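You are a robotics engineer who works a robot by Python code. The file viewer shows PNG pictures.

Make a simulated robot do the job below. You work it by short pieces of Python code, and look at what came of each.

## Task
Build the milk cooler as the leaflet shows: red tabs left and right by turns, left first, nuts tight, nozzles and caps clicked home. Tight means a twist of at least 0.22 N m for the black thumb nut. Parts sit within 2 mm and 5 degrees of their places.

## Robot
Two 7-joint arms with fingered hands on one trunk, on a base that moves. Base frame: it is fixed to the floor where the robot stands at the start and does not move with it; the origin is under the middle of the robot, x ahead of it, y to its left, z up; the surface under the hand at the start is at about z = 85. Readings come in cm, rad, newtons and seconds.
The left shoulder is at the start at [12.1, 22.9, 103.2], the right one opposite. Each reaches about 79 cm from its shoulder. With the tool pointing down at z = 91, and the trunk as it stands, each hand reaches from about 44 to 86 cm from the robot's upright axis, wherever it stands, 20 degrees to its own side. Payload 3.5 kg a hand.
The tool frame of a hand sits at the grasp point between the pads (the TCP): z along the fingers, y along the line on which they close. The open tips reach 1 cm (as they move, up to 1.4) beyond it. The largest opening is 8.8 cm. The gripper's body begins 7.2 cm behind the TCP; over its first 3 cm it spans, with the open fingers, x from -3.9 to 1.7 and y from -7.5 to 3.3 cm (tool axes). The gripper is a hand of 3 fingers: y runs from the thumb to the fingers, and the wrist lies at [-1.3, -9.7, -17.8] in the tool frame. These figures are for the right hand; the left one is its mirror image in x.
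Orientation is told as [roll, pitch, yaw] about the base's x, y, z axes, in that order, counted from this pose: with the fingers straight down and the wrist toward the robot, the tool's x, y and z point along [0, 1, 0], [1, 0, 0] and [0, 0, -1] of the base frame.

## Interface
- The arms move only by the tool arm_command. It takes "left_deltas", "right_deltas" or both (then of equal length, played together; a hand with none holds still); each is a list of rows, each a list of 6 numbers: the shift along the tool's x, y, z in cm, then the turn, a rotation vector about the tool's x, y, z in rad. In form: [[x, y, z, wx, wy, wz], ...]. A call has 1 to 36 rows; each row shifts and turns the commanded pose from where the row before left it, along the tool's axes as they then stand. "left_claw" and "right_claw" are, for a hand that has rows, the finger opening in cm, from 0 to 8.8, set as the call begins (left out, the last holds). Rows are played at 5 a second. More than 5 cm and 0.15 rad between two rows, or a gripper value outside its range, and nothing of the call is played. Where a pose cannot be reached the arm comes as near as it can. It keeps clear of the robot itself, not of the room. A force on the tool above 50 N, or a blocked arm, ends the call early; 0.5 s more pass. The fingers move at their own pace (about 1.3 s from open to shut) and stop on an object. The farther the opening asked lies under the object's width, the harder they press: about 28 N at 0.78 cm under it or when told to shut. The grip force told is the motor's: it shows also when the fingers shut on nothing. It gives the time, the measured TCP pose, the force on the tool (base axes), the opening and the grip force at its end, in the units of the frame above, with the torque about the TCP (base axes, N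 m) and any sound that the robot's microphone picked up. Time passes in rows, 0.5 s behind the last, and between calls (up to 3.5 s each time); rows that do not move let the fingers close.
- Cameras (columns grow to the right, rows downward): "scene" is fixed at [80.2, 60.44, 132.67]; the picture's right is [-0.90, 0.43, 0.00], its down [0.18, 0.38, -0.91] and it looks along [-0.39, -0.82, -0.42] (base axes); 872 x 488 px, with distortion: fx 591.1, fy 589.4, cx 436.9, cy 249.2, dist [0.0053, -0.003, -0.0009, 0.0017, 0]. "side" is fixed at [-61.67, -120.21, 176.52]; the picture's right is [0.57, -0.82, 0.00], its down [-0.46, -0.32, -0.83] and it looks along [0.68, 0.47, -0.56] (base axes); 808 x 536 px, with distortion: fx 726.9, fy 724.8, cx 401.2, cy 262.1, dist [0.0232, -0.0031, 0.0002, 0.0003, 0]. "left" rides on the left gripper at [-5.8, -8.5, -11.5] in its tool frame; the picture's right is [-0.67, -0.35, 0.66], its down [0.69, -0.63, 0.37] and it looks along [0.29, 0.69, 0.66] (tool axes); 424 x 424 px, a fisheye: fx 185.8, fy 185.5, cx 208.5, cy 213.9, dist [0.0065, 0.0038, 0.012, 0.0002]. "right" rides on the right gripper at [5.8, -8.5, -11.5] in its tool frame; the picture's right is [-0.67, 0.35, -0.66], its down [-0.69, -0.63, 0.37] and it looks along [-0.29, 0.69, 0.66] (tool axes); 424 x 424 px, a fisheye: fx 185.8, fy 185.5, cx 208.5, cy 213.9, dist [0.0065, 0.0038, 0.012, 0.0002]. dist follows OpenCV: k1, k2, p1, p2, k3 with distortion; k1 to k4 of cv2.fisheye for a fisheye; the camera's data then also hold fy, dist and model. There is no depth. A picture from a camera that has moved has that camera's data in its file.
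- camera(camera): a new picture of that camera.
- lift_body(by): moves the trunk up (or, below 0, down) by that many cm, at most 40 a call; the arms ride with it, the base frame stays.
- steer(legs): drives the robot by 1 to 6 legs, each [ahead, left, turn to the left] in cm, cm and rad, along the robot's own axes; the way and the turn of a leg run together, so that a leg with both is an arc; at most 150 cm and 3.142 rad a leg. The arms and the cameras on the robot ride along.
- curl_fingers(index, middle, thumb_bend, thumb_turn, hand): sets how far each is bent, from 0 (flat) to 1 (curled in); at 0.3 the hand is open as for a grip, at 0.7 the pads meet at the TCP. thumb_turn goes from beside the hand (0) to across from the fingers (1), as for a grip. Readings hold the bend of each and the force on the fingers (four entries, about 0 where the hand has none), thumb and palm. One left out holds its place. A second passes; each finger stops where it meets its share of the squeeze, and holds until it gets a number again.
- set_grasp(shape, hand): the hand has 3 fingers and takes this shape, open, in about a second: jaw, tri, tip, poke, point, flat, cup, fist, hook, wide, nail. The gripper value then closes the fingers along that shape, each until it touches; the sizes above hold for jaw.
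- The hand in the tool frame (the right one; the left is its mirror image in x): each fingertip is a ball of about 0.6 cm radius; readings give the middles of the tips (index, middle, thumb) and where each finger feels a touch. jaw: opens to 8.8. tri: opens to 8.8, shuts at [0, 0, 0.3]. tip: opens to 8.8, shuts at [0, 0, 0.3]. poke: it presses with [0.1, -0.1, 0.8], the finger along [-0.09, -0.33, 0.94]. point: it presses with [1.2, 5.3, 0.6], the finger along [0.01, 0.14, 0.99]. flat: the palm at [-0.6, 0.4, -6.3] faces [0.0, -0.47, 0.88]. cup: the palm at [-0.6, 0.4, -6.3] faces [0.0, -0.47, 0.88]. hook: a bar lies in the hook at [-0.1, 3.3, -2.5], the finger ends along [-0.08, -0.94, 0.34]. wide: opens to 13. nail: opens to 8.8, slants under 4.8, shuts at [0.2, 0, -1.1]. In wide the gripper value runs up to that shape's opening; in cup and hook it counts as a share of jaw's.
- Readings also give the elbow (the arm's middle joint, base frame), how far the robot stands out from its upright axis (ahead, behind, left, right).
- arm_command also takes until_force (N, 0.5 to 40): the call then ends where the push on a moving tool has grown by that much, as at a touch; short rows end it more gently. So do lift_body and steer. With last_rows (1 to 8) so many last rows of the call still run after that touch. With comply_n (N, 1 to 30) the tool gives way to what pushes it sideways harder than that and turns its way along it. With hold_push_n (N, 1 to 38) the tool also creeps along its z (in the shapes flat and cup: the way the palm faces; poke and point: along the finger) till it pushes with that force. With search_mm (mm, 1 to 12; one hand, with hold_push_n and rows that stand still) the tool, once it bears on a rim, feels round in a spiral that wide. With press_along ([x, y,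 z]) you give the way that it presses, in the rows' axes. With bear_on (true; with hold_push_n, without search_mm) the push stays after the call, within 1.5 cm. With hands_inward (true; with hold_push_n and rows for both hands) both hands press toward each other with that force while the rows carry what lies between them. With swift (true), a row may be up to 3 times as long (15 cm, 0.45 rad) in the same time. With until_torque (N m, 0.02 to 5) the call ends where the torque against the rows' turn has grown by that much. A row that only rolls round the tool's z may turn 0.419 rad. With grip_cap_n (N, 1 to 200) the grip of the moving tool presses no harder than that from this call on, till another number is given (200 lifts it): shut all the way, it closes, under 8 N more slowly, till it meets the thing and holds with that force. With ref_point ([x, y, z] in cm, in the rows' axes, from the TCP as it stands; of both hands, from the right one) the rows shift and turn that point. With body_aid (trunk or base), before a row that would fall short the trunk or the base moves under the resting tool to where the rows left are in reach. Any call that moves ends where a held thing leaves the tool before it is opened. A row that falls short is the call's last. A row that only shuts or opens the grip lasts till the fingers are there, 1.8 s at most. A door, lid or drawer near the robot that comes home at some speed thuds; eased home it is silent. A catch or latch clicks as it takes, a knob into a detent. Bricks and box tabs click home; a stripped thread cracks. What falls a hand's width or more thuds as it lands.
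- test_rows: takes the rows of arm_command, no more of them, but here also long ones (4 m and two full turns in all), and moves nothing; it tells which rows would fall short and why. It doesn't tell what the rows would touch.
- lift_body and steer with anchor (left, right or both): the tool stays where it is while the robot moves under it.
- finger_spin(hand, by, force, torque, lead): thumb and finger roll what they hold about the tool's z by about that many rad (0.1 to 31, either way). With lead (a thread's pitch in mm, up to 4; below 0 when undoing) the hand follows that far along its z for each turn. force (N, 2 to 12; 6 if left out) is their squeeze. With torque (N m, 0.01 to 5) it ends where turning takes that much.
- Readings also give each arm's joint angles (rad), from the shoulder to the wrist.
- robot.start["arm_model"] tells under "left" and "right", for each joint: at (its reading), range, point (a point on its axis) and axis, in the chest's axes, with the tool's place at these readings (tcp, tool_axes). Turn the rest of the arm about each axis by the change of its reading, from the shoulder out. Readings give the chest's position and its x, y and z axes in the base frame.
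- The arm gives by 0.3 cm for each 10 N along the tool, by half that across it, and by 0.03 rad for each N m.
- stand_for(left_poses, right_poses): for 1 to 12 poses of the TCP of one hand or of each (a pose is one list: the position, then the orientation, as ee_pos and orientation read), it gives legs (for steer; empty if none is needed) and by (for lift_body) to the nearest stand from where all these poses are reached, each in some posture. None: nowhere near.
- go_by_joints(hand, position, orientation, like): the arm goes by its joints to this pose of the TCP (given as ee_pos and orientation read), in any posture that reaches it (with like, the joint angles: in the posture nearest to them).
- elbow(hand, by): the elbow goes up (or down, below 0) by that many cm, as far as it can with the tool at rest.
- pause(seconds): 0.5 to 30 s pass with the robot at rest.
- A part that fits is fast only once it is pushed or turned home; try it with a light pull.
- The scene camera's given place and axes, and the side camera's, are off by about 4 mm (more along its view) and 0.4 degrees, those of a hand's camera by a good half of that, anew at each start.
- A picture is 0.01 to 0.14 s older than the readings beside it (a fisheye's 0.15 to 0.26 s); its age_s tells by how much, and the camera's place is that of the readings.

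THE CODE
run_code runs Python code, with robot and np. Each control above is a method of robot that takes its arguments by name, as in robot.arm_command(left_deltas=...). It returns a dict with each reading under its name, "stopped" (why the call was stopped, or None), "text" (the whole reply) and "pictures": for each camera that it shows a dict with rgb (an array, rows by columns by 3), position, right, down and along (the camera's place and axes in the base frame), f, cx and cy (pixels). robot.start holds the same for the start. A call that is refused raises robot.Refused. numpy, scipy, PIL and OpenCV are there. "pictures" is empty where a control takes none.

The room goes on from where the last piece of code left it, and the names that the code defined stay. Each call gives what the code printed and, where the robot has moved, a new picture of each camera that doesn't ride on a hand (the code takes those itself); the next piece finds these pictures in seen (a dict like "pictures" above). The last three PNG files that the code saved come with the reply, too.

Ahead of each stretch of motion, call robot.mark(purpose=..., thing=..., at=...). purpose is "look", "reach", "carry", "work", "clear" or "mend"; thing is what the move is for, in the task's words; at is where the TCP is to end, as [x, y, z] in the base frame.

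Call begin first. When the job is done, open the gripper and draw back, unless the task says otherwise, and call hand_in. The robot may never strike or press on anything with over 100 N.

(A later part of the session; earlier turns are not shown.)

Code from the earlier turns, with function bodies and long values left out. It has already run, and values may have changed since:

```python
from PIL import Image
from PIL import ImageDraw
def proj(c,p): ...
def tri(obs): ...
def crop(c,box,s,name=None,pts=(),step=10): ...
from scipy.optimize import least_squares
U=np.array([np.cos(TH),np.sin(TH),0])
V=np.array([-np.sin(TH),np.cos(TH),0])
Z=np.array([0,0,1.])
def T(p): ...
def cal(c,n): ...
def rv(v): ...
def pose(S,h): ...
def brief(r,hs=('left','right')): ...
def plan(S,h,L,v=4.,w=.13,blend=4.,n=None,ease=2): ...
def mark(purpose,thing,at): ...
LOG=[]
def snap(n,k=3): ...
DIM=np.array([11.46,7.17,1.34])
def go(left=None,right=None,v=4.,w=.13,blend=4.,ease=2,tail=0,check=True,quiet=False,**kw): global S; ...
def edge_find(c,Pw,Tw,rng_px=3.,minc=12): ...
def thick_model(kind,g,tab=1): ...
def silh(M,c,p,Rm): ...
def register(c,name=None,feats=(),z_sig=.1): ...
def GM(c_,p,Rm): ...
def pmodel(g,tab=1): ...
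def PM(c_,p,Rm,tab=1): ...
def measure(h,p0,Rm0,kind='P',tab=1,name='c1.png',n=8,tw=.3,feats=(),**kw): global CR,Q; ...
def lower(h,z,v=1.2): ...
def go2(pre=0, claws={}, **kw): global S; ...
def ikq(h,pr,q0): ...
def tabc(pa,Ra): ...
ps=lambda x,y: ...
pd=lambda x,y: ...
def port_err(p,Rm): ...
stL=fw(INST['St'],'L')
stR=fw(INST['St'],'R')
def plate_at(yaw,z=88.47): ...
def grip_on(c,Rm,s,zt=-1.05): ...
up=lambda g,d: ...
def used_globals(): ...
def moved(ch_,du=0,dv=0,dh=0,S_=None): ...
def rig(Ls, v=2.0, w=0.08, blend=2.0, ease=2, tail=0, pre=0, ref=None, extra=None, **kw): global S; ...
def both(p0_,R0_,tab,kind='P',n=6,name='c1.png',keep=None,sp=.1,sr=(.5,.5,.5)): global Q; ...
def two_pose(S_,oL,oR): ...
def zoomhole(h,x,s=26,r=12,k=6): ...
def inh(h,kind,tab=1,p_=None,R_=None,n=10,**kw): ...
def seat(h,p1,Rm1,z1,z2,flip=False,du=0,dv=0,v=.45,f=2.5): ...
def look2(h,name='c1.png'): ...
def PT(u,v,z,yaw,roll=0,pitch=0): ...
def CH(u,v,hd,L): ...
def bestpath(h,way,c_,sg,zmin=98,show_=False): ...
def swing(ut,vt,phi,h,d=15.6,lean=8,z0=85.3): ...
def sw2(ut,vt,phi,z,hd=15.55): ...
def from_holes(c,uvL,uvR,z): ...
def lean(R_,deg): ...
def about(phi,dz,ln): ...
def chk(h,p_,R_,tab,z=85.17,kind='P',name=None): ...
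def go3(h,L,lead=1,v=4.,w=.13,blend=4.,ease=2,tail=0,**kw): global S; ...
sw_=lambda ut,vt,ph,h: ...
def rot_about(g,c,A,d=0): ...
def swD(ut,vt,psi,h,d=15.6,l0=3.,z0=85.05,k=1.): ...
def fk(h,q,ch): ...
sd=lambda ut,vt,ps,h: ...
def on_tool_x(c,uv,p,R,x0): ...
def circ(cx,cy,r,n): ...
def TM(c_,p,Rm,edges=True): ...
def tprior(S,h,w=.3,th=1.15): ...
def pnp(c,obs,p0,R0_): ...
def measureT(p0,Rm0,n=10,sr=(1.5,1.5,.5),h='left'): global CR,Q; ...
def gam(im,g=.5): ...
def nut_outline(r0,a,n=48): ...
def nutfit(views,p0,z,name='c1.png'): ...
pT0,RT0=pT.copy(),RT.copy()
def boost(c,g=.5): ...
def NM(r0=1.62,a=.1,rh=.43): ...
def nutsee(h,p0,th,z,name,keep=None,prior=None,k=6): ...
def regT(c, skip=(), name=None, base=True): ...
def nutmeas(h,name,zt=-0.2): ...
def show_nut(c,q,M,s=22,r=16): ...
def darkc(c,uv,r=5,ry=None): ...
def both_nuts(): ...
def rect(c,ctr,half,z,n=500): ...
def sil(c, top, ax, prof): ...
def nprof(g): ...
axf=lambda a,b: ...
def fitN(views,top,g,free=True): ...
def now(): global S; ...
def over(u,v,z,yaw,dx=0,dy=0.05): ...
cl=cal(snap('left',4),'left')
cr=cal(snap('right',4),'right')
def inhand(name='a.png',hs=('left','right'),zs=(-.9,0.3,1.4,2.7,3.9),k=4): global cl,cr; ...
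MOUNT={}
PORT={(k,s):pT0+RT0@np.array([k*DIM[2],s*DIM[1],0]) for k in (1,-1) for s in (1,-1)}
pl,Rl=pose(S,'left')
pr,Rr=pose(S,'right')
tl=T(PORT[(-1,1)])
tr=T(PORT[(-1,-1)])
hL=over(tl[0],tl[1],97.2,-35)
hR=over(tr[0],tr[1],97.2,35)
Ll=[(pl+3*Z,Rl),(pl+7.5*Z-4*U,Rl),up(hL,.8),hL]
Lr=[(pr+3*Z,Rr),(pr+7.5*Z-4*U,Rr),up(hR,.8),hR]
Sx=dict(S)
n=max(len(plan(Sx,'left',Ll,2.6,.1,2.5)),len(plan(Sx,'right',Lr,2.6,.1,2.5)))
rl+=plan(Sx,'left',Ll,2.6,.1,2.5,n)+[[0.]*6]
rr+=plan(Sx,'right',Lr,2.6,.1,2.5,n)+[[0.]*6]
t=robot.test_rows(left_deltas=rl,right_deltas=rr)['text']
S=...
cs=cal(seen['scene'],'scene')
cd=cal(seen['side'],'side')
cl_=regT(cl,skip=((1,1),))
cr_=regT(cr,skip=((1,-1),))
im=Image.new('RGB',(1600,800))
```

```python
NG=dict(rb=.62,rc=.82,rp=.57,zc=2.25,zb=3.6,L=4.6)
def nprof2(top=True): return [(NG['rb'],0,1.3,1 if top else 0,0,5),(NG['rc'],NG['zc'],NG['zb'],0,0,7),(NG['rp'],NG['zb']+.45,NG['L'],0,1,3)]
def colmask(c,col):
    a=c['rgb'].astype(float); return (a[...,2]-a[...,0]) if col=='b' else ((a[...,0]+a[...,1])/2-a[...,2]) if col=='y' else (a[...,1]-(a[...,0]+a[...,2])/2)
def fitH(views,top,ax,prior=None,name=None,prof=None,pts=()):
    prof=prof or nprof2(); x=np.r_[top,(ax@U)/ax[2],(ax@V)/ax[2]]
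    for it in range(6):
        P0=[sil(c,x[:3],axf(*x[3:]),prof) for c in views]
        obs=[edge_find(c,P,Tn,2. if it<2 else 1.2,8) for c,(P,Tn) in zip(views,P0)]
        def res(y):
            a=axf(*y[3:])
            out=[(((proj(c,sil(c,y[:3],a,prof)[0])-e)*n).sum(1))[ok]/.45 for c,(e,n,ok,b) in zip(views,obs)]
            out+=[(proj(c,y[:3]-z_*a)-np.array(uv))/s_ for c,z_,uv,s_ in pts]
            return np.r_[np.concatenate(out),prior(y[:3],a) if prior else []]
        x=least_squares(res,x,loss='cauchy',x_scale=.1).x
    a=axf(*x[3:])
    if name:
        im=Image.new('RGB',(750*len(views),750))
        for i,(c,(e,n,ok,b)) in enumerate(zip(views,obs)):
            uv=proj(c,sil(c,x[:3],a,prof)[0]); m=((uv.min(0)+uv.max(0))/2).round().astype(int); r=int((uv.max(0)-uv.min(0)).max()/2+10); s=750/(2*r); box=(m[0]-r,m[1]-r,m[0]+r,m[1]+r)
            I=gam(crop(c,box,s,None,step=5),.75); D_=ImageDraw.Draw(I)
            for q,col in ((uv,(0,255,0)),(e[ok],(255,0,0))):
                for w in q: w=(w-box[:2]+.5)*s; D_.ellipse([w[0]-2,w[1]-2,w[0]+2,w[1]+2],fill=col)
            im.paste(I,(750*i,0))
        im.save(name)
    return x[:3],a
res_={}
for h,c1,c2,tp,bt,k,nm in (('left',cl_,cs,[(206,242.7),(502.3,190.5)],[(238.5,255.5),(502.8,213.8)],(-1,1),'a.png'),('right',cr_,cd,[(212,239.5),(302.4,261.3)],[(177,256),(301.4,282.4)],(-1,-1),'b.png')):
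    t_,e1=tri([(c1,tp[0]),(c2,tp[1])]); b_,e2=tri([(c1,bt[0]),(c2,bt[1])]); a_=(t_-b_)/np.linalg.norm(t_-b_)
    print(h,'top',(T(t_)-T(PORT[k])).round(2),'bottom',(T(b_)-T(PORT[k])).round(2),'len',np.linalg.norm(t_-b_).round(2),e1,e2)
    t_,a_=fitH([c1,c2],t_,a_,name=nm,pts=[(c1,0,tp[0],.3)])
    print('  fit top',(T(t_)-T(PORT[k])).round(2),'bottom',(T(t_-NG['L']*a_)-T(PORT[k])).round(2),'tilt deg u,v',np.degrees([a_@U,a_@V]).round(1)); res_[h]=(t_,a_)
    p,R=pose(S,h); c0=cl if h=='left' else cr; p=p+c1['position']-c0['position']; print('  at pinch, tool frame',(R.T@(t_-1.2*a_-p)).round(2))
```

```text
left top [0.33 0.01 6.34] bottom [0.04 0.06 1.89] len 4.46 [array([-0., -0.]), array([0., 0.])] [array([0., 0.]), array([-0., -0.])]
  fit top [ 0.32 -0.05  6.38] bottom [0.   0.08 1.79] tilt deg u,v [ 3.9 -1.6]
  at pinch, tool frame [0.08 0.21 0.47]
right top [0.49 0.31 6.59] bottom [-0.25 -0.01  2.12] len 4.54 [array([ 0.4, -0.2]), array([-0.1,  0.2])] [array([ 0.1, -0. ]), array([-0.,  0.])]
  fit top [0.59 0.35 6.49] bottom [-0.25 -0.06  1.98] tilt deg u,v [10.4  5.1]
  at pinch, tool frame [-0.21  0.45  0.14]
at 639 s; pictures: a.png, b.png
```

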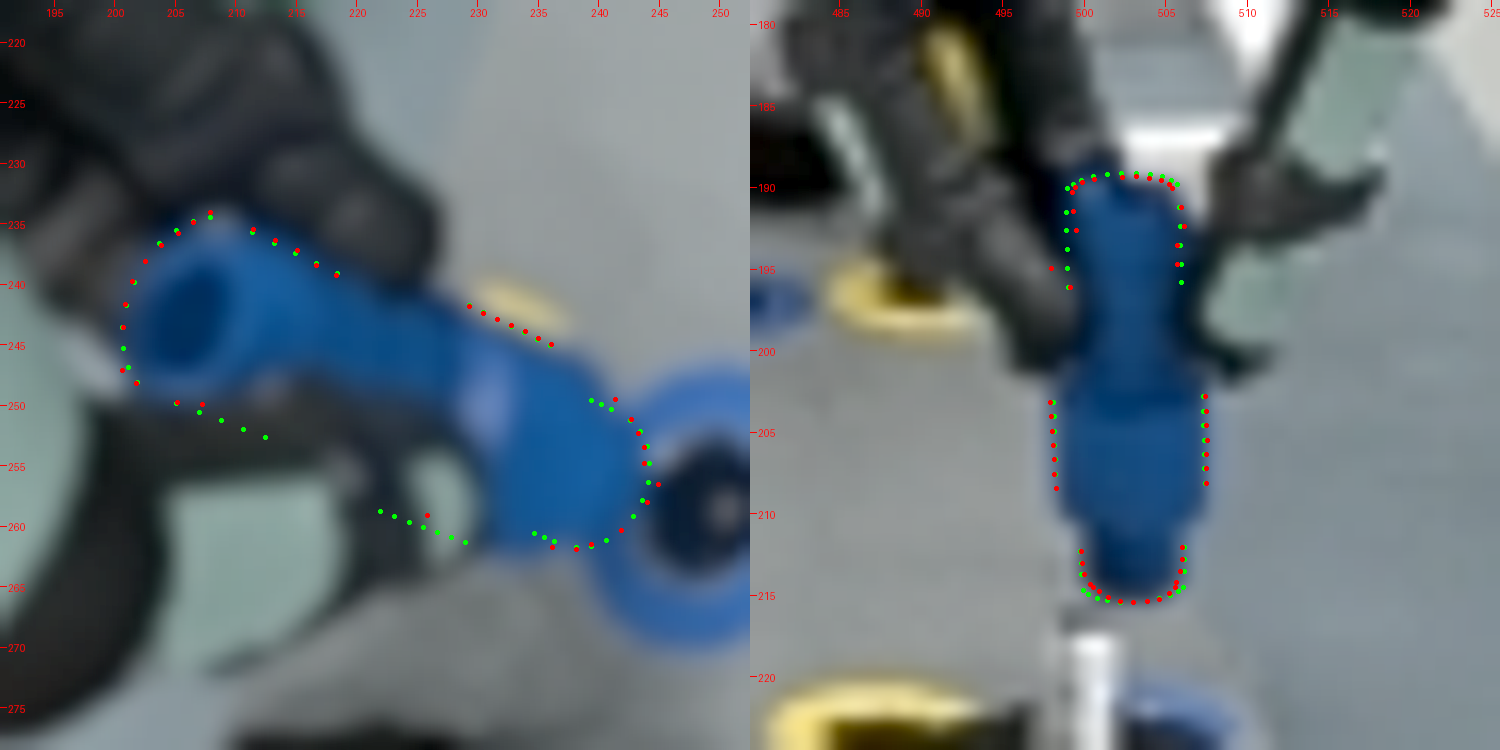

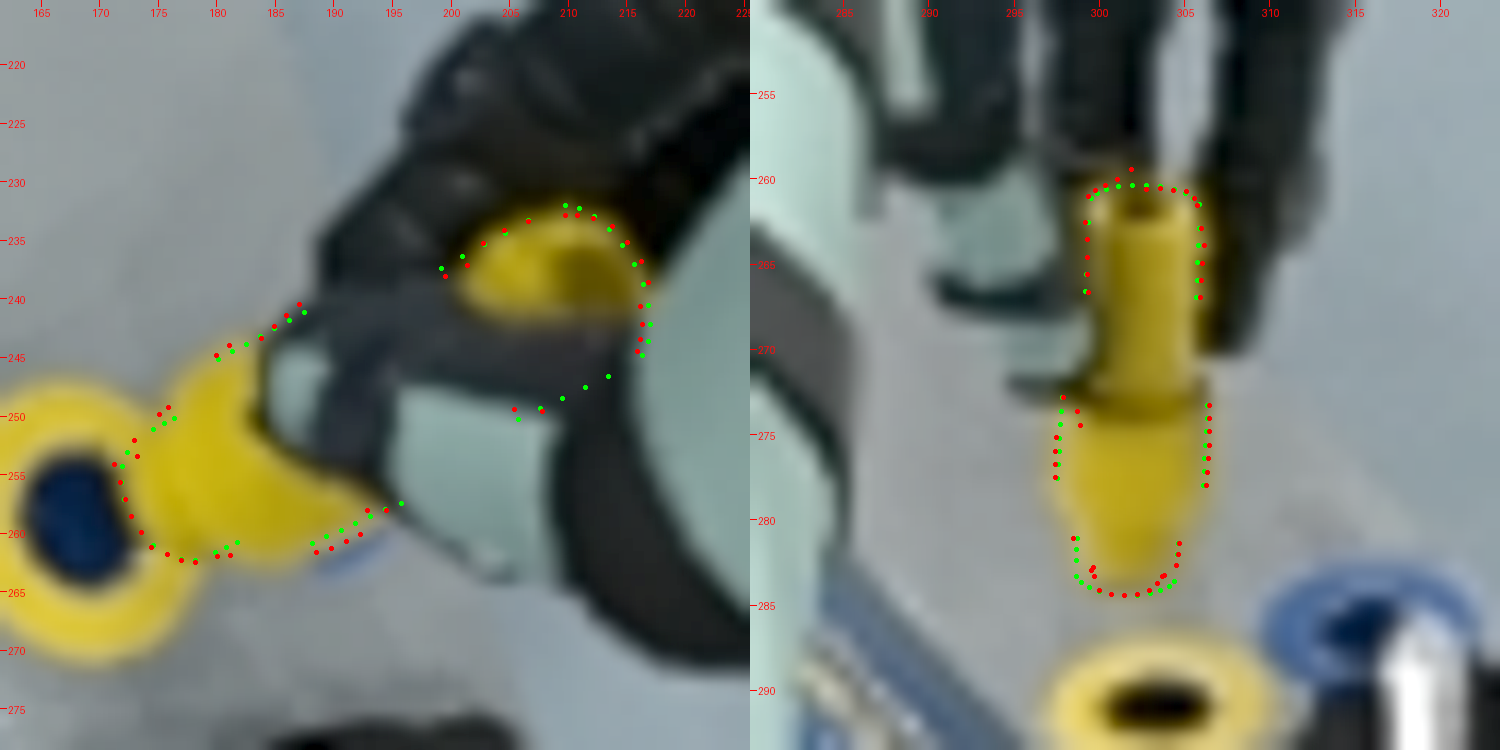

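```python
def align(h,top,ax,tgt,L,dcam=np.zeros(3)):
    # hand pose that puts the point top-L*ax on tgt with the axis vertical (measured in the registered frame; dcam = registered - read)
    p,R=pose(S,h); p_true=p+dcam; b=top-L*ax; w=np.cross(ax,Z); A=rv(w/max(np.linalg.norm(w),1e-9)*np.arcsin(min(1,np.linalg.norm(w))))
    return tgt+A@(p_true-b)-dcam, A@R
def dtool(h,c_reg):
    # registered tool position minus the reading in S
    p,R=pose(S,h); m=np.array([-5.8,-8.5,-11.5])*np.array([1 if h=='left' else -1,1,1]); return c_reg['position']-R@m-p
gl_=align('left',*res_['left'],PORT[(-1,1)]+.5*Z,4.55,dtool('left',cl_)); gr_=align('right',res_['right'][0],axf(np.tan(np.radians(9.8)),np.tan(np.radians(4.6))),PORT[(-1,-1)]+.5*Z,4.55,dtool('right',cr_))
print(T(gl_[0]).round(2),T(gr_[0]).round(2))
mark('carry','blue nozzle and yellow nozzle',gr_[0])
go(left=[gl_],right=[gr_],v=1,w=.07,ease=1,tail=1)
def measN(h,k,skip=(),name=None,guess=None,c2=None):
    c0=cal(snap(h,4),h); c1=regT(c0,skip=skip); c2=c2 or (cs if h=='left' else cd)
    t_,a_=guess
    t_,a_=fitH([c1,c2],t_,a_,name=name)
    print(h,'top',(T(t_)-T(PORT[k])).round(2),'bottom',(T(t_-NG['L']*a_)-T(PORT[k])).round(2),'tilt deg u,v',np.degrees([a_@U,a_@V]).round(1))
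    return t_,a_,c1
cs=cal(snap('scene',4),'scene'); cd=cal(snap('side',4),'side')
mL=measN('left',(-1,1),((1,1),(-1,1)),'a.png',(PORT[(-1,1)]+5.05*Z,Z)); mR=measN('right',(-1,-1),((1,-1),(-1,-1)),'b.png',(PORT[(-1,-1)]+5.05*Z,Z))
```

```text
[-1.51  6.96 95.72] [-1.92 -7.55 95.63]
rows 4
t 640.5 stopped None
left T [-1.43  7.18 95.65] rp [ 0.006 -0.072] yaw -34.76 F [-0.3, -0.3, -0.5] M [-0.05, -0.04, 0.01] gap 0.48 gf 6.6 ff [5.0, 5.0, 0.1, 0.1, 6.7, 0.0]
    q [1.698, 0.792, -1.257, 2.093, 1.414, -1.571, 1.754] elb [ -7.  43. 113.] tips [[-0.75, 0.6, 0.4], [0.73, 0.81, 0.26], [-0.02, -1.02, 0.14]]
right T [-1.84 -7.5  95.58] rp [-0.039 -0.19 ] yaw 35.19 F [0.2, -0.4, -1.2] M [-0.04, 0.02, 0.03] gap 0.3 gf 6.2 ff [6.7, 11.1, 0.1, 0.1, 5.9, 0.1]
    q [0.895, 1.162, -0.471, 2.21, 1.529, -1.311, 0.721] elb [-31. -36. 103.] tips [[0.63, 0.58, 0.33], [-0.76, 1.04, 0.54], [0.69, -0.45, 0.16]]
{'left_touch': [[-0.47, 0.43, 0.46], [0.45, 0.45, 0.35], [-0.03, -0.61, 0.28]], 'right_touch': [[0.46, 0.49, 0.21], [-0.49, 0.72, 0.39], [0.43, -0.14, 0.16]], "left joints allow a turn about the tool's z of": [2.269, -1.571], "right joints allow a turn about the tool's z of": [1.396, -1.92]}
camera shift u,v,z 0.036 0.275 -0.05 rot mrad [ 0.4 -0.2 -3.7] 145
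left top [-0.04  0.03  5.1 ] bottom [-0.01 -0.01  0.5 ] tilt deg u,v [-0.3  0.5]
camera shift u,v,z 0.068 0.053 -0.023 rot mrad [-5.1  4.2 -2.8] 154
right top [-0.16 -0.03  5.01] bottom [-0.04  0.03  0.41] tilt deg u,v [-1.5 -0.7]
at 641 s; pictures: scene, side, a.png, b.png
```

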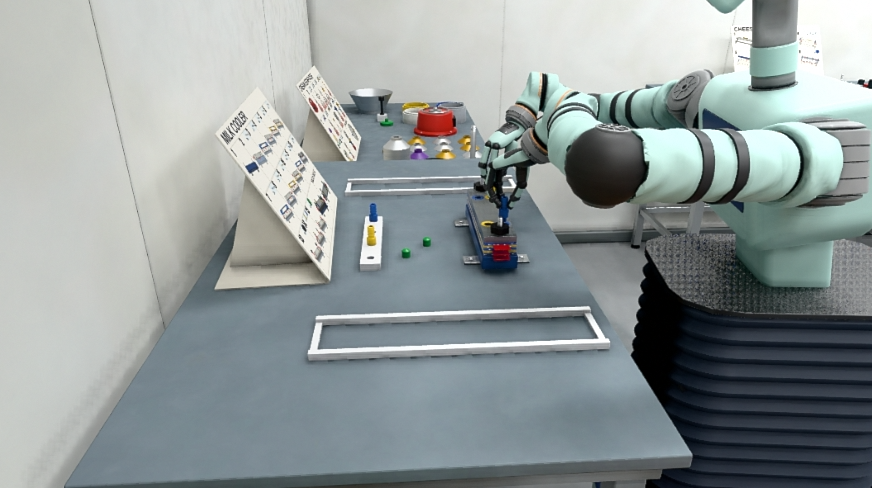

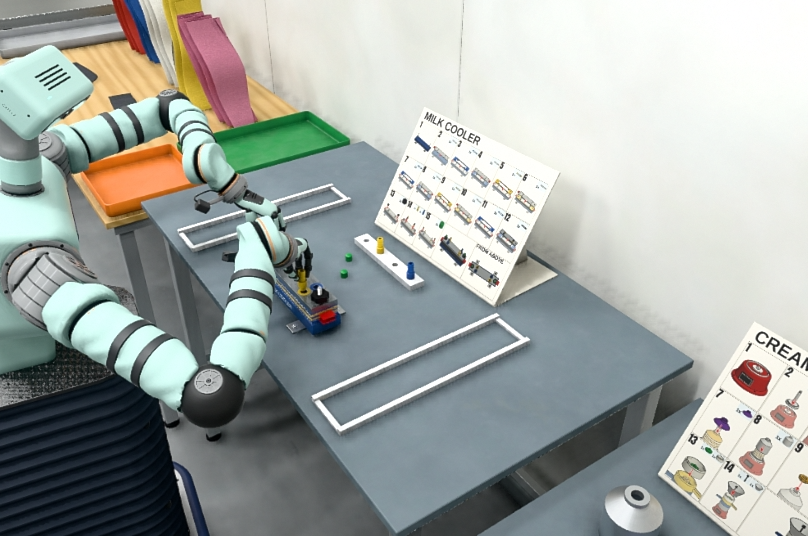

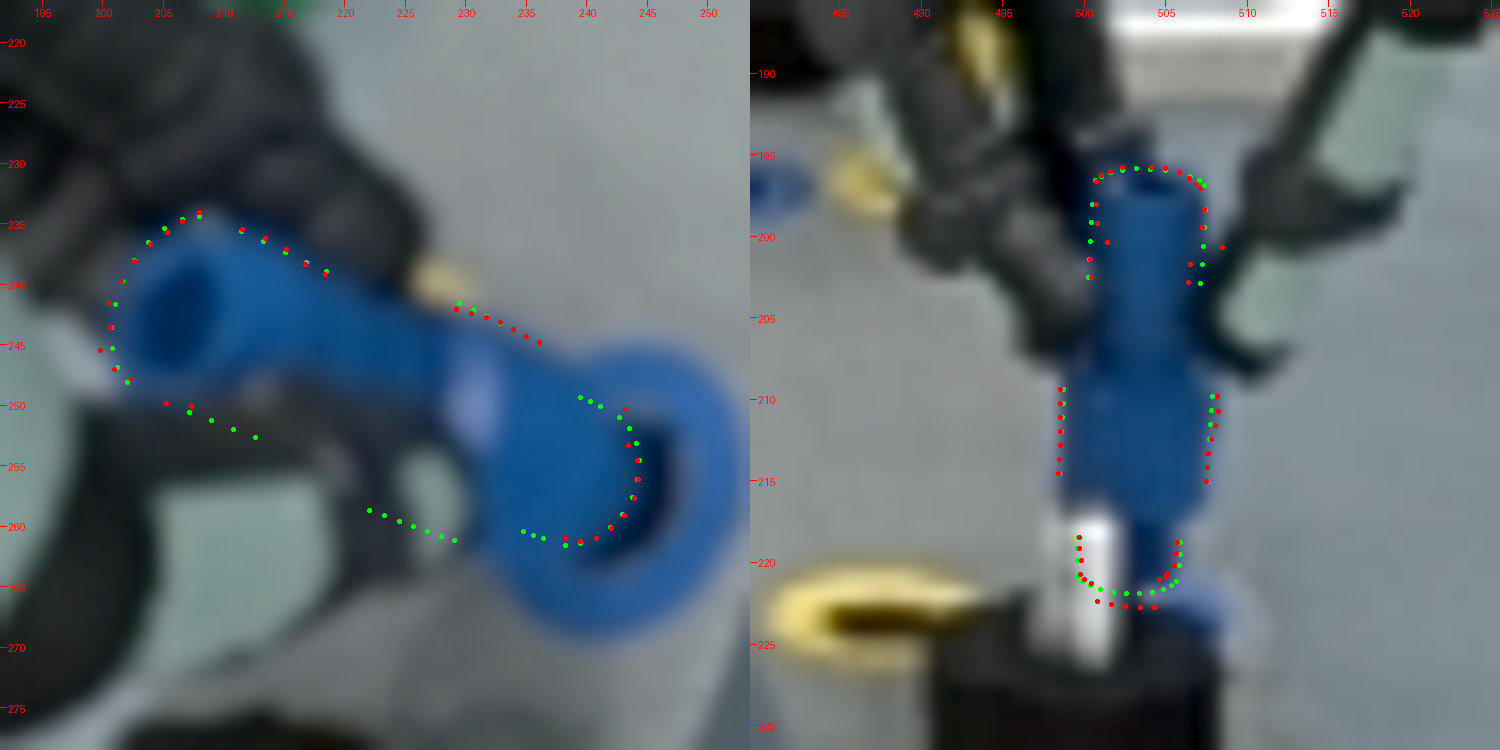

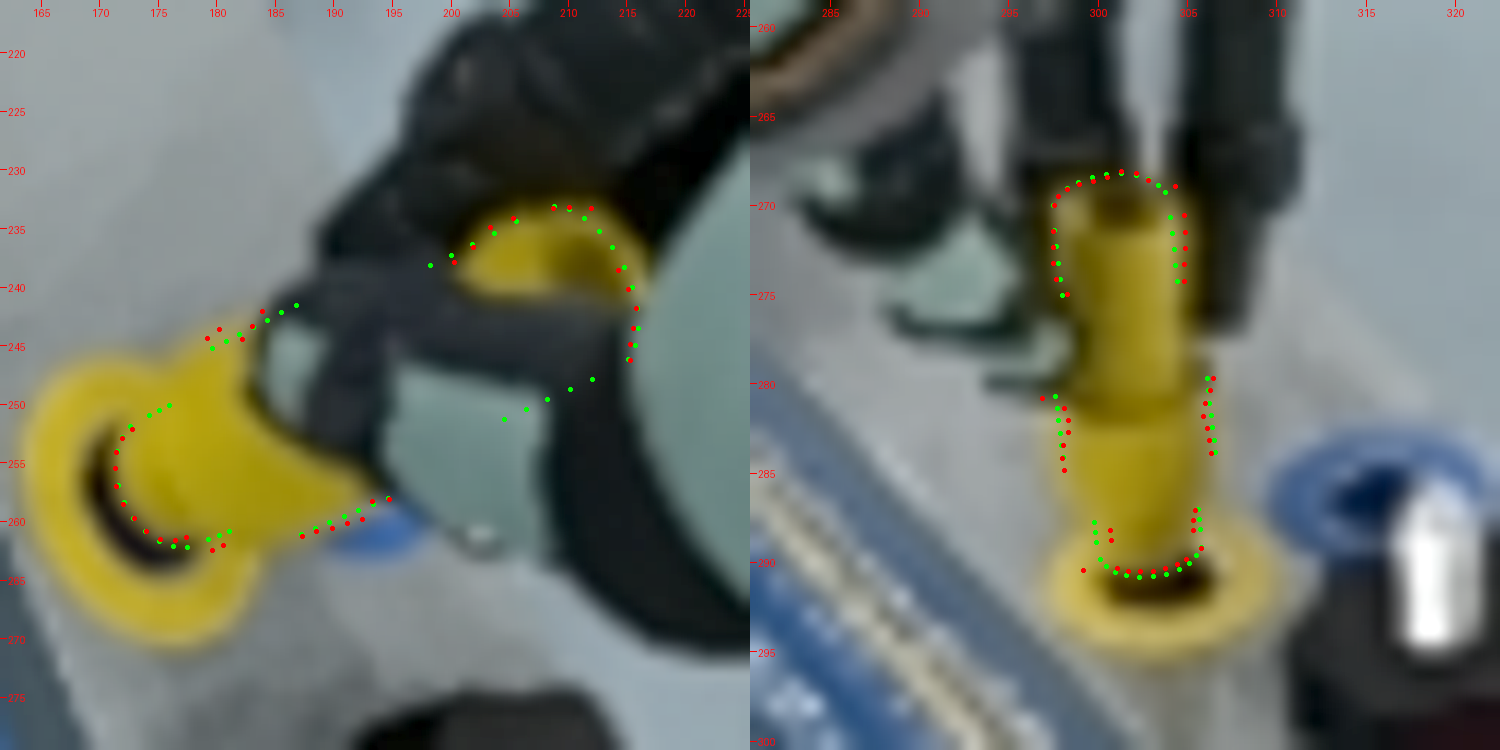

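```python
def drop(hs,dist,step=.15,dxy={},**kw):
    global S
    n=int(round(dist/step)); rows={}
    for h in hs:
        p,R=pose(S,h); d=dxy.get(h,np.zeros(3))
        rows[h+'_deltas']=[list(R.T@(-Z*step+(d/2 if i<2 else 0)))+[0,0,0] for i in range(n)]
    S=robot.arm_command(**rows,**kw); LOG.append(S); brief(S,hs); return S
mark('work','blue nozzle and yellow nozzle',np.array(S['right_ee_pos'])-1.45*Z)
drop(['left','right'],1.5,dxy={'right':.04*U-.02*V},until_force=4)
cs=cal(snap('scene',4),'scene'); cd=cal(snap('side',4),'side')
def viewN(ks,name='a.png',zs=(0,1.35,3.6)):
    global cl,cr,cs,cd
    cs=cal(snap('scene',3),'scene'); cd=cal(snap('side',3),'side'); cl=cal(snap('left',3),'left'); cr=cal(snap('right',3),'right')
    im=Image.new('RGB',(1500,500*len(ks)))
    for j,k in enumerate(ks):
        P=PORT[k] if isinstance(k,tuple) else k
        for i,(c_,r) in enumerate(((cs,20),(cd,20),(cl if T(P)[1]>0 else cr,32))):
            uv=proj(c_,P+np.mean(zs)*Z).round().astype(int)
            im.paste(gam(crop(c_,(uv[0]-r,uv[1]-r,uv[0]+r,uv[1]+r),250/r,None,pts=[P+z_*Z for z_ in zs],step=10),.75),(500*i,500*j))
    im.save(name)
viewN([(-1,1),(-1,-1)])
```

```text
t 642.6 stopped stopped in row 8 (right hand): the force on the tool changed by as much as was asked; the commanded pose now lies on the row's line, as far along as the tool got
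left T [-1.45  7.07 94.97] rp [ 0.006 -0.072] yaw -34.76 F [-0.2, -0.4, 1.7] M [-0.02, 0.03, -0.03] gap 0.38 gf 9.7 ff [6.5, 5.4, 0.0, 0.1, 8.9, 0.0]
    q [1.681, 0.789, -1.264, 2.093, 1.389, -1.564, 1.756] elb [ -6.  43. 113.] tips [[-0.75, 0.6, 0.4], [0.85, 0.85, 0.32], [0.0, -1.01, 0.28]]
right T [-1.82 -7.59 94.8 ] rp [-0.039 -0.19 ] yaw 35.19 F [1.2, -1.0, -0.6] M [0.01, -0.01, 0.0] gap 0.36 gf 5.1 ff [3.4, 8.9, 0.0, 0.1, 4.8, 0.0]
    q [0.88, 1.152, -0.478, 2.206, 1.503, -1.3, 0.712] elb [-31. -36. 102.] tips [[0.63, 0.58, 0.33], [-0.76, 0.98, 0.43], [0.71, -0.53, 0.02]]
{'left_touch': [[-0.35, 0.51, 0.33], [0.5, 0.48, 0.31], [0.02, -0.61, 0.31]], 'right_touch': [[0.43, 0.53, 0.28], [-0.43, 0.83, 0.37], [0.3, -0.21, 0.29]], "left joints allow a turn about the tool's z of": [2.443, -1.571], "right joints allow a turn about the tool's z of": [1.396, -2.094], 'stopped in row 8 (right hand)': "the force on the tool changed by as much as was asked; the commanded pose now lies on the row's line, as far along as the tool got"}
at 643 s; pictures: scene, side, a.png
```

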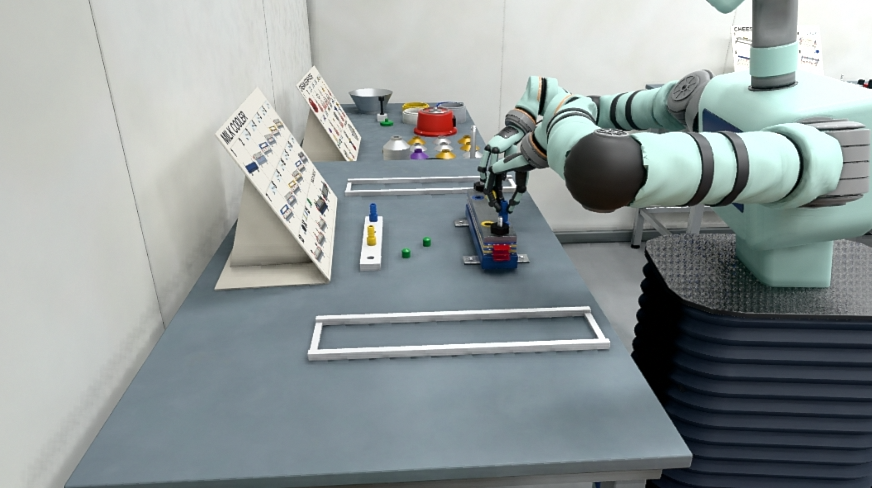

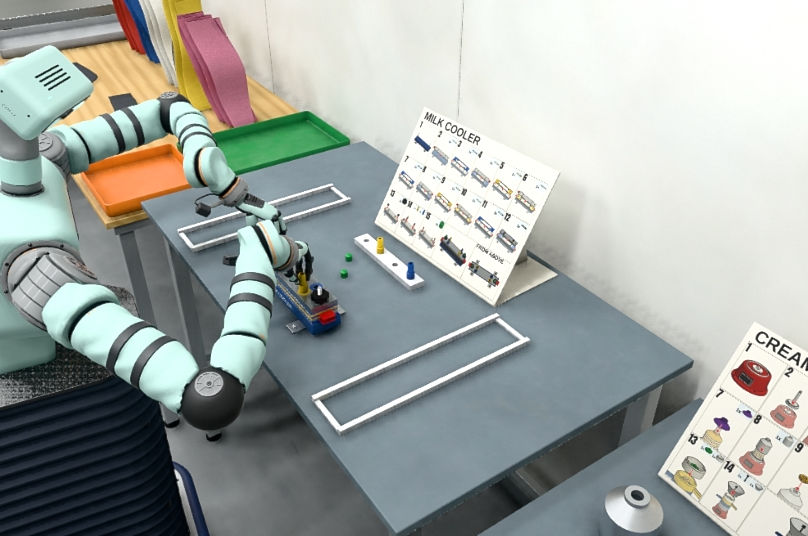

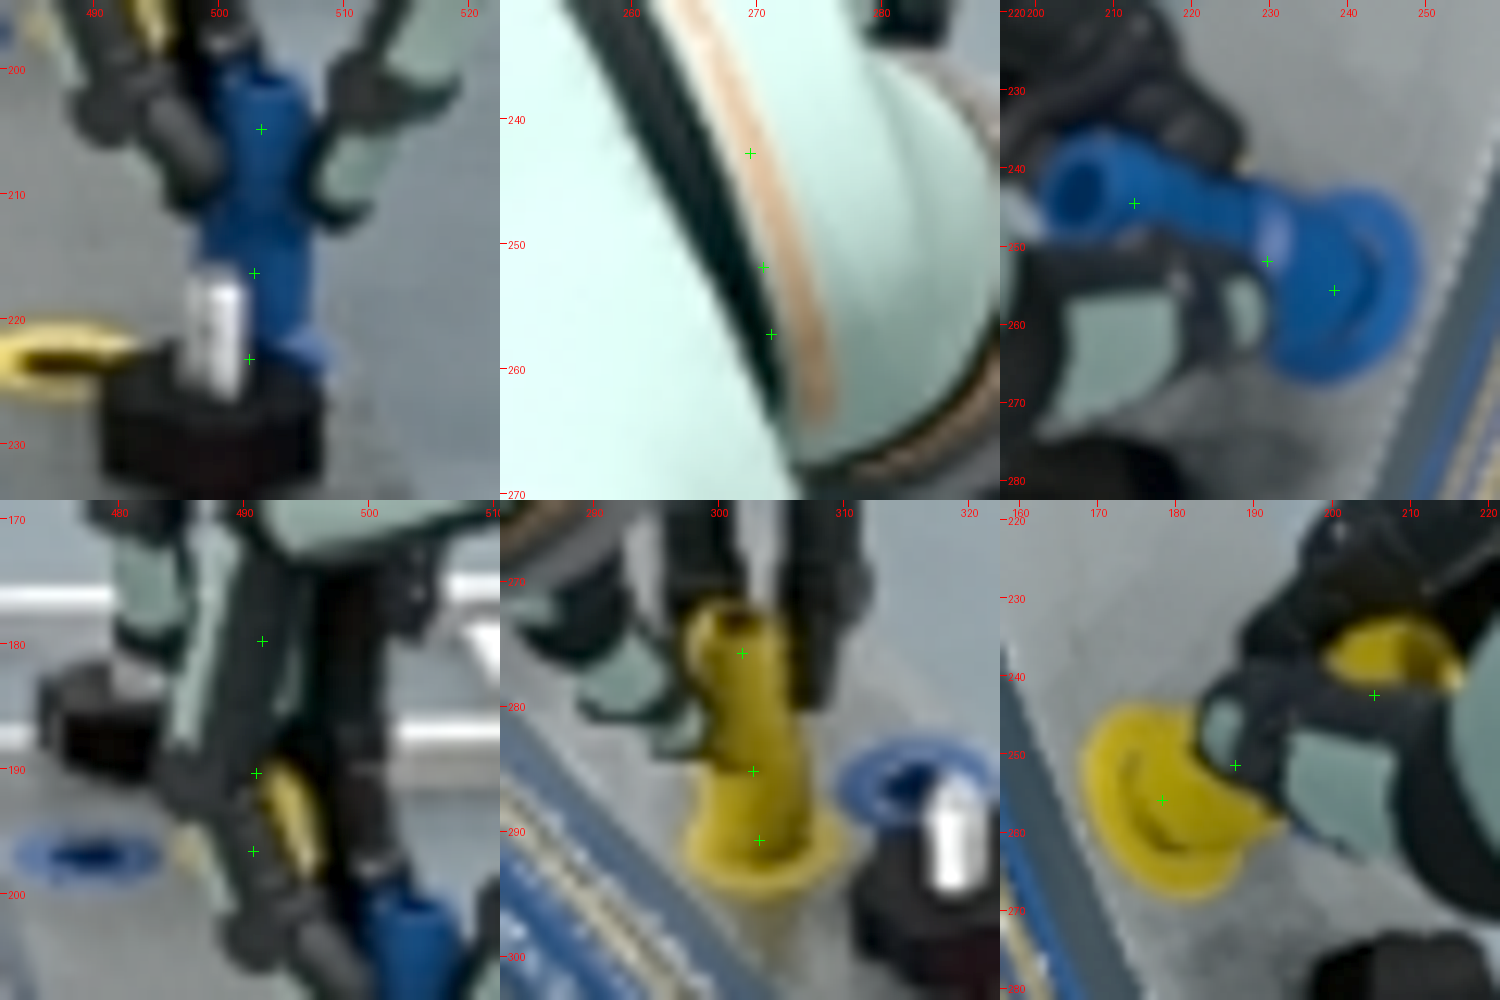

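```python
mark('work','blue nozzle',np.array(S['left_ee_pos'])-.7*Z)
drop(['left'],1.4,step=.14,until_force=16)
print(S['text'][-300:])
viewN([(-1,1),(-1,-1)])
```

```text
t 645.1 stopped None
left T [-1.52  7.08 93.97] rp [ 0.006 -0.075] yaw -34.82 F [0.3, -2.2, 12.5] M [-0.05, -0.01, 0.01] gap 0.56 gf 14.0 ff [10.1, 9.3, 0.0, 0.0, 12.7, 0.1]
    q [1.658, 0.78, -1.274, 2.094, 1.353, -1.557, 1.761] elb [ -6.  43. 112.] tips [[-0.65, 0.7, 0.27], [0.85, 0.85, 0.32], [-0.1, -0.89, 0.24]]
{'left_touch': [[-0.5, 0.51, 0.27], [0.51, 0.47, 0.4], [0.02, -0.44, 0.23]], 'right_touch': [[0.55, 0.55, 0.28], [-0.43, 0.77, 0.49], [0.37, -0.2, 0.16]], "left joints allow a turn about the tool's z of": [2.443, -1.396], 'heard': 'snap'}
 tool's z of: [2.443, -1.396]
trunk travel left (down, up): [-18.2, 27.3]
robot x, y, heading: [-14.09, -1.11, -0.511]
stands out: [53.1, 25.4, 38.8, 55.3]
chest position: [-10.93, -2.59, 110.27]
chest axes: [[0.8549, -0.4794, -0.1982], [0.4893, 0.8721, 0.001], [0.1723, -0.0978, 0.9802]]
heard: snap
at 645 s; pictures: scene, side, a.png
```

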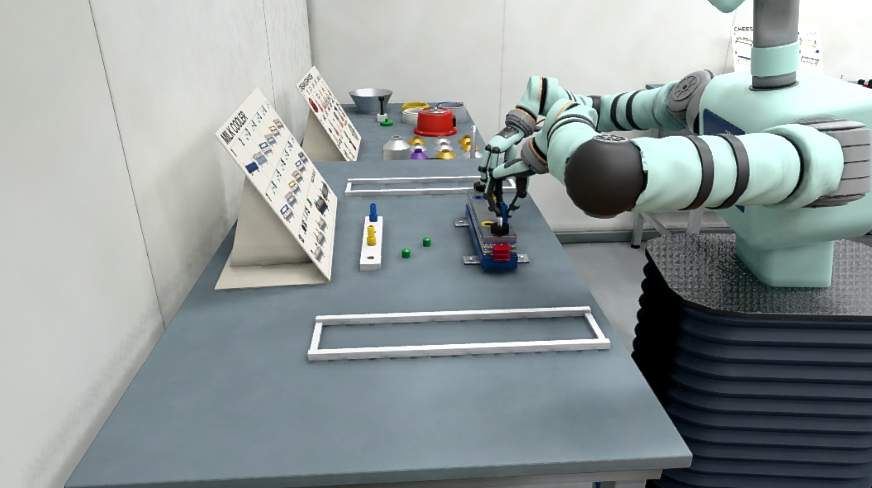

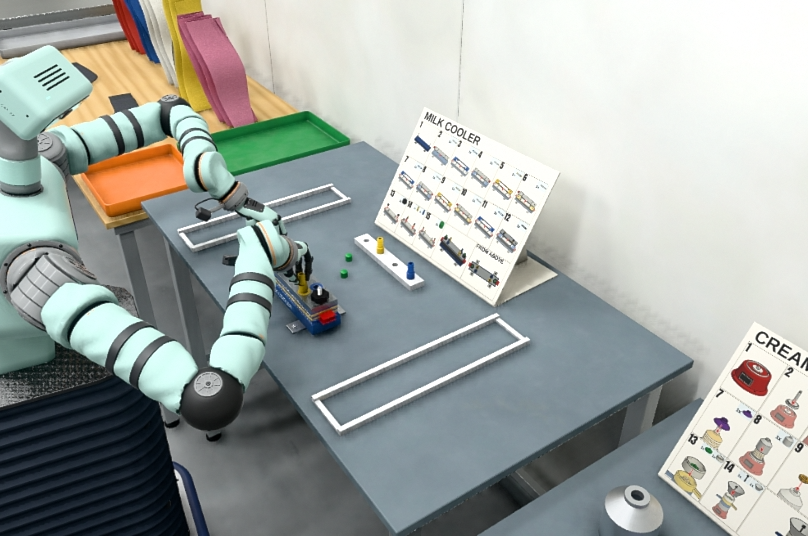

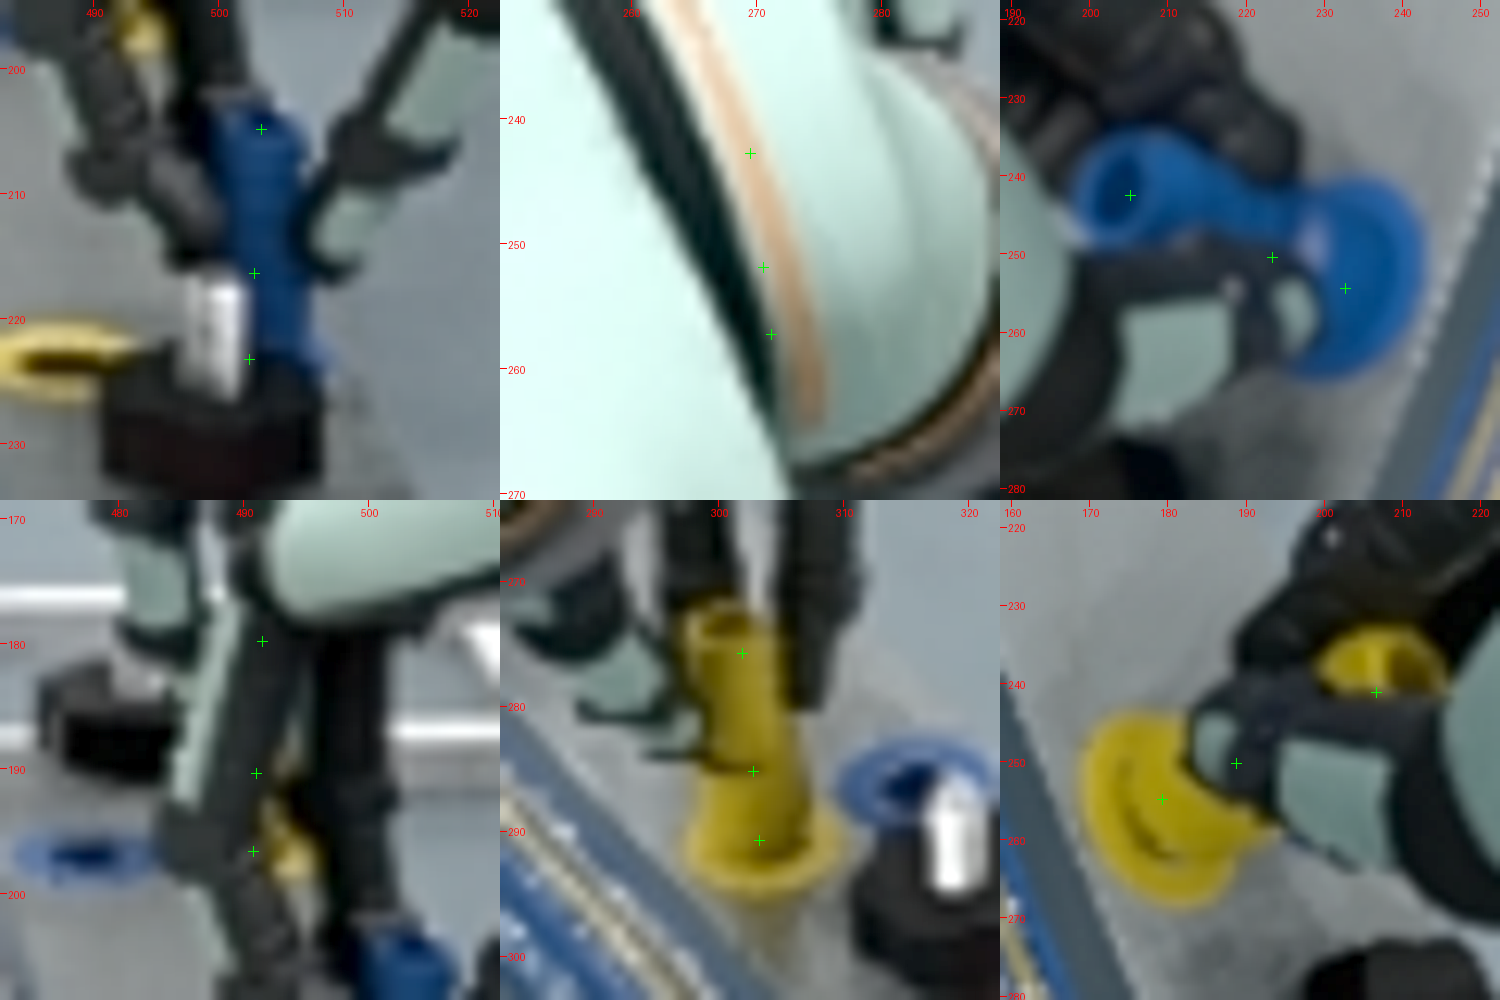

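```python
mark('work','yellow nozzle',np.array(S['right_ee_pos'])-.9*Z)
drop(['right'],1.26,step=.14,dxy={'right':.2*U-.1*V},until_force=16)
viewN([(-1,1),(-1,-1)])
```

```text
t 647.4 stopped None
right T [-1.85 -7.6  93.98] rp [-0.037 -0.197] yaw 35.19 F [1.3, -0.4, 10.1] M [0.0, -0.04, 0.02] gap 0.4 gf 7.7 ff [4.4, 10.5, 0.0, 0.0, 10.2, 0.0]
    q [0.855, 1.141, -0.482, 2.199, 1.473, -1.278, 0.693] elb [-31. -36. 102.] tips [[0.81, 0.63, 0.31], [-0.72, 0.96, 0.38], [0.73, -0.28, 0.15]]
{'left_touch': [[-0.59, 0.48, 0.35], [0.53, 0.59, 0.39], [-0.04, -0.55, 0.18]], 'right_touch': [[0.59, 0.5, 0.25], [-0.46, 0.79, 0.42], [0.46, -0.03, 0.31]], "right joints allow a turn about the tool's z of": [1.396, -2.269], 'heard': 'snap'}
at 647 s; pictures: scene, side, a.png
```

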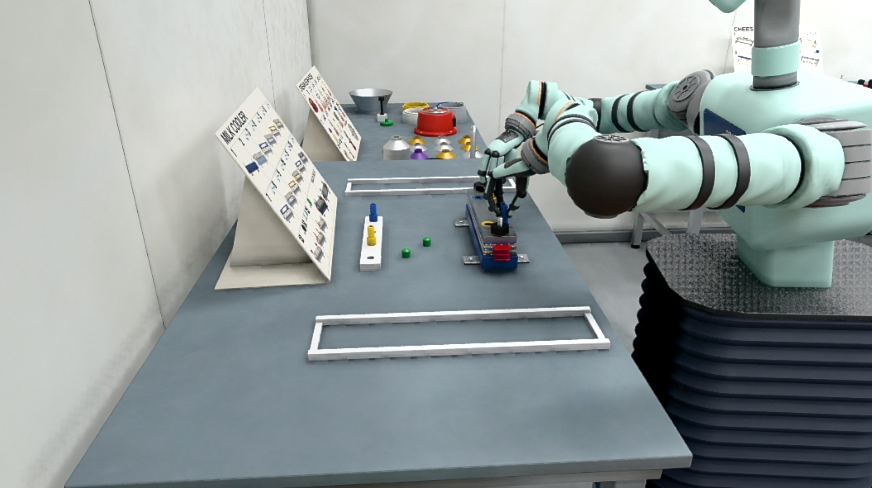

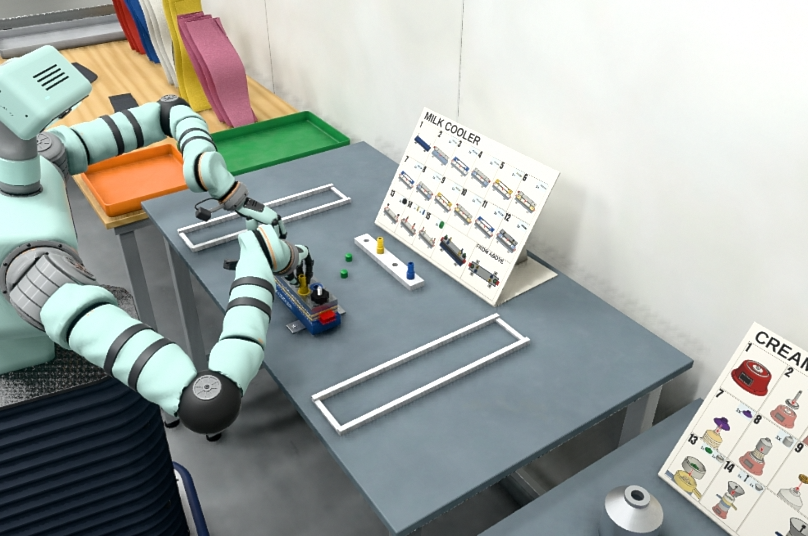

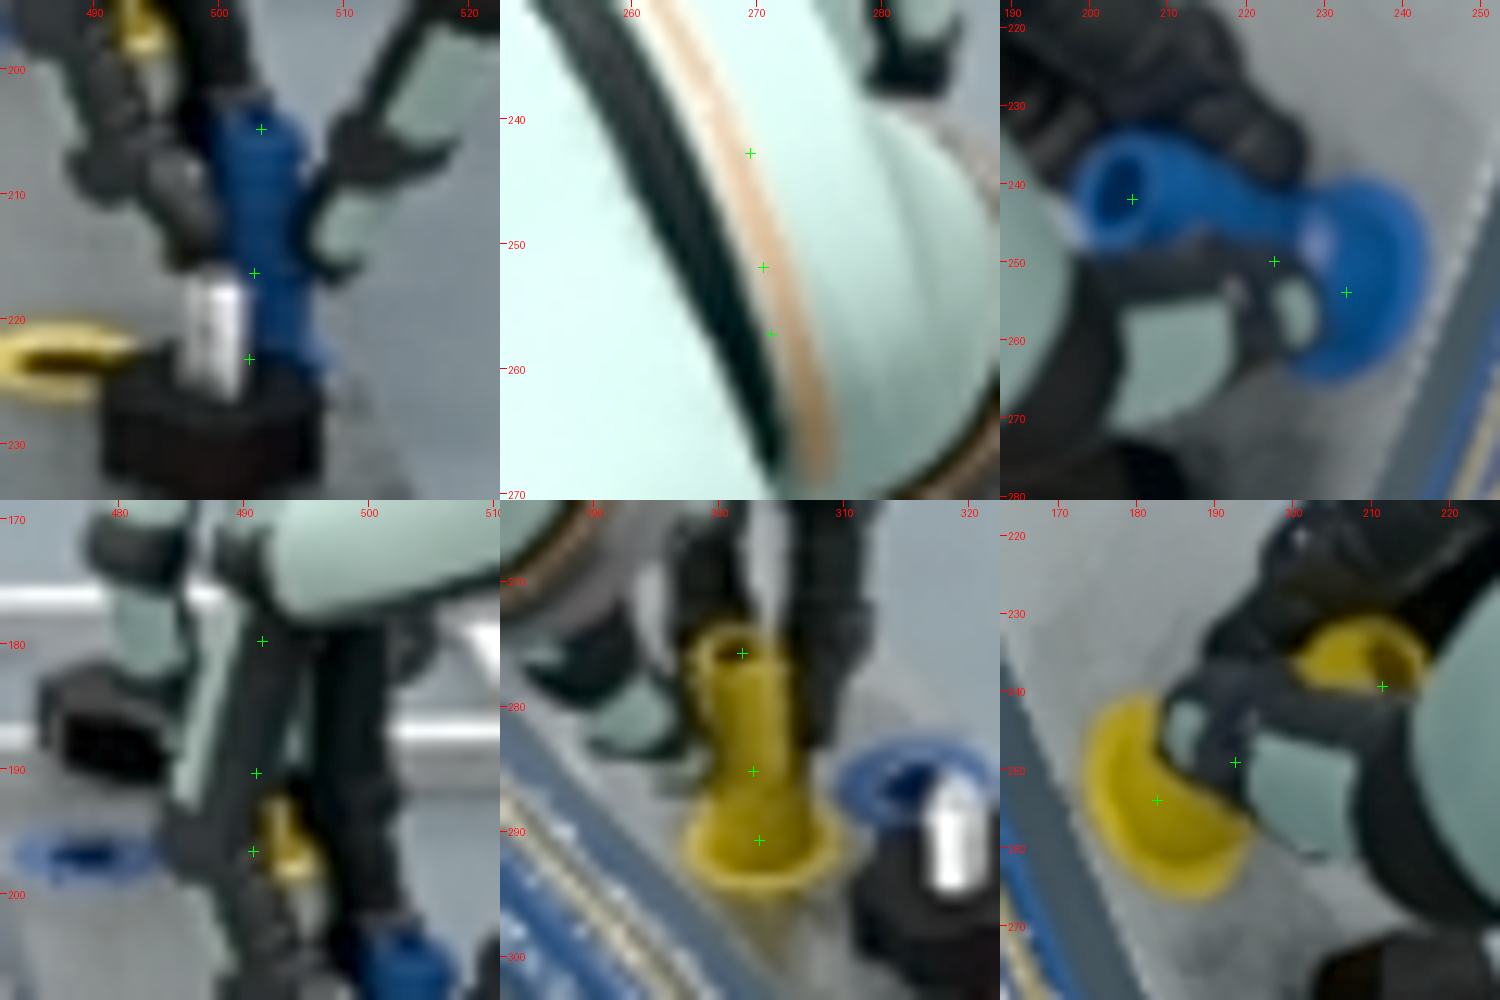

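```python
def pull(ds,n=3,tail=2):
    global S
    rows={}
    for h,d in ds.items():
        p,R=pose(S,h); rows[h+'_deltas']=[list(R.T@(Z*d/n))+[0,0,0]]*n+[[0.]*6]*tail
    S=robot.arm_command(**rows); LOG.append(S); brief(S,list(ds)); return S
mark('work','blue nozzle and yellow nozzle',np.array(S['left_ee_pos'])+.15*Z)
pull({'left':.54,'right':.48})
viewN([(-1,1),(-1,-1)])
```

```text
t 648.9 stopped None
left T [-1.38  7.08 94.04] rp [ 0.007 -0.072] yaw -34.76 F [-1.3, -2.1, 1.1] M [-0.03, 0.01, -0.02] gap 0.47 gf 8.6 ff [6.4, 4.8, 0.1, 0.1, 6.9, 0.0]
    q [1.663, 0.78, -1.272, 2.093, 1.363, -1.56, 1.759] elb [ -7.  43. 112.] tips [[-0.84, 0.69, 0.34], [0.85, 0.85, 0.32], [-0.1, -0.89, 0.24]]
right T [-1.73 -7.55 94.04] rp [-0.039 -0.191] yaw 35.14 F [0.9, 1.2, 1.9] M [0.01, -0.02, 0.02] gap 0.41 gf 8.1 ff [5.2, 9.4, 0.0, 0.0, 6.5, 0.0]
    q [0.864, 1.145, -0.483, 2.201, 1.482, -1.285, 0.698] elb [-31. -36. 102.] tips [[0.69, 0.69, 0.32], [-0.82, 1.02, 0.47], [0.68, -0.42, 0.09]]
{'left_mean force': [-0.54, -1.85, 1.62], 'left_touch': [[-0.48, 0.45, 0.27], [0.53, 0.49, 0.25], [0.04, -0.54, 0.21]], 'right_mean force': [0.59, 0.84, 1.56], 'right_touch': [[0.54, 0.63, 0.32], [-0.53, 0.74, 0.38], [0.42, -0.08, 0.2]], "left joints allow a turn about the tool's z of": [2.443, -1.396], "right joints allow a turn about the tool's z of": [1.396, -2.094]}
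at 649 s; pictures: scene, side, a.png
```

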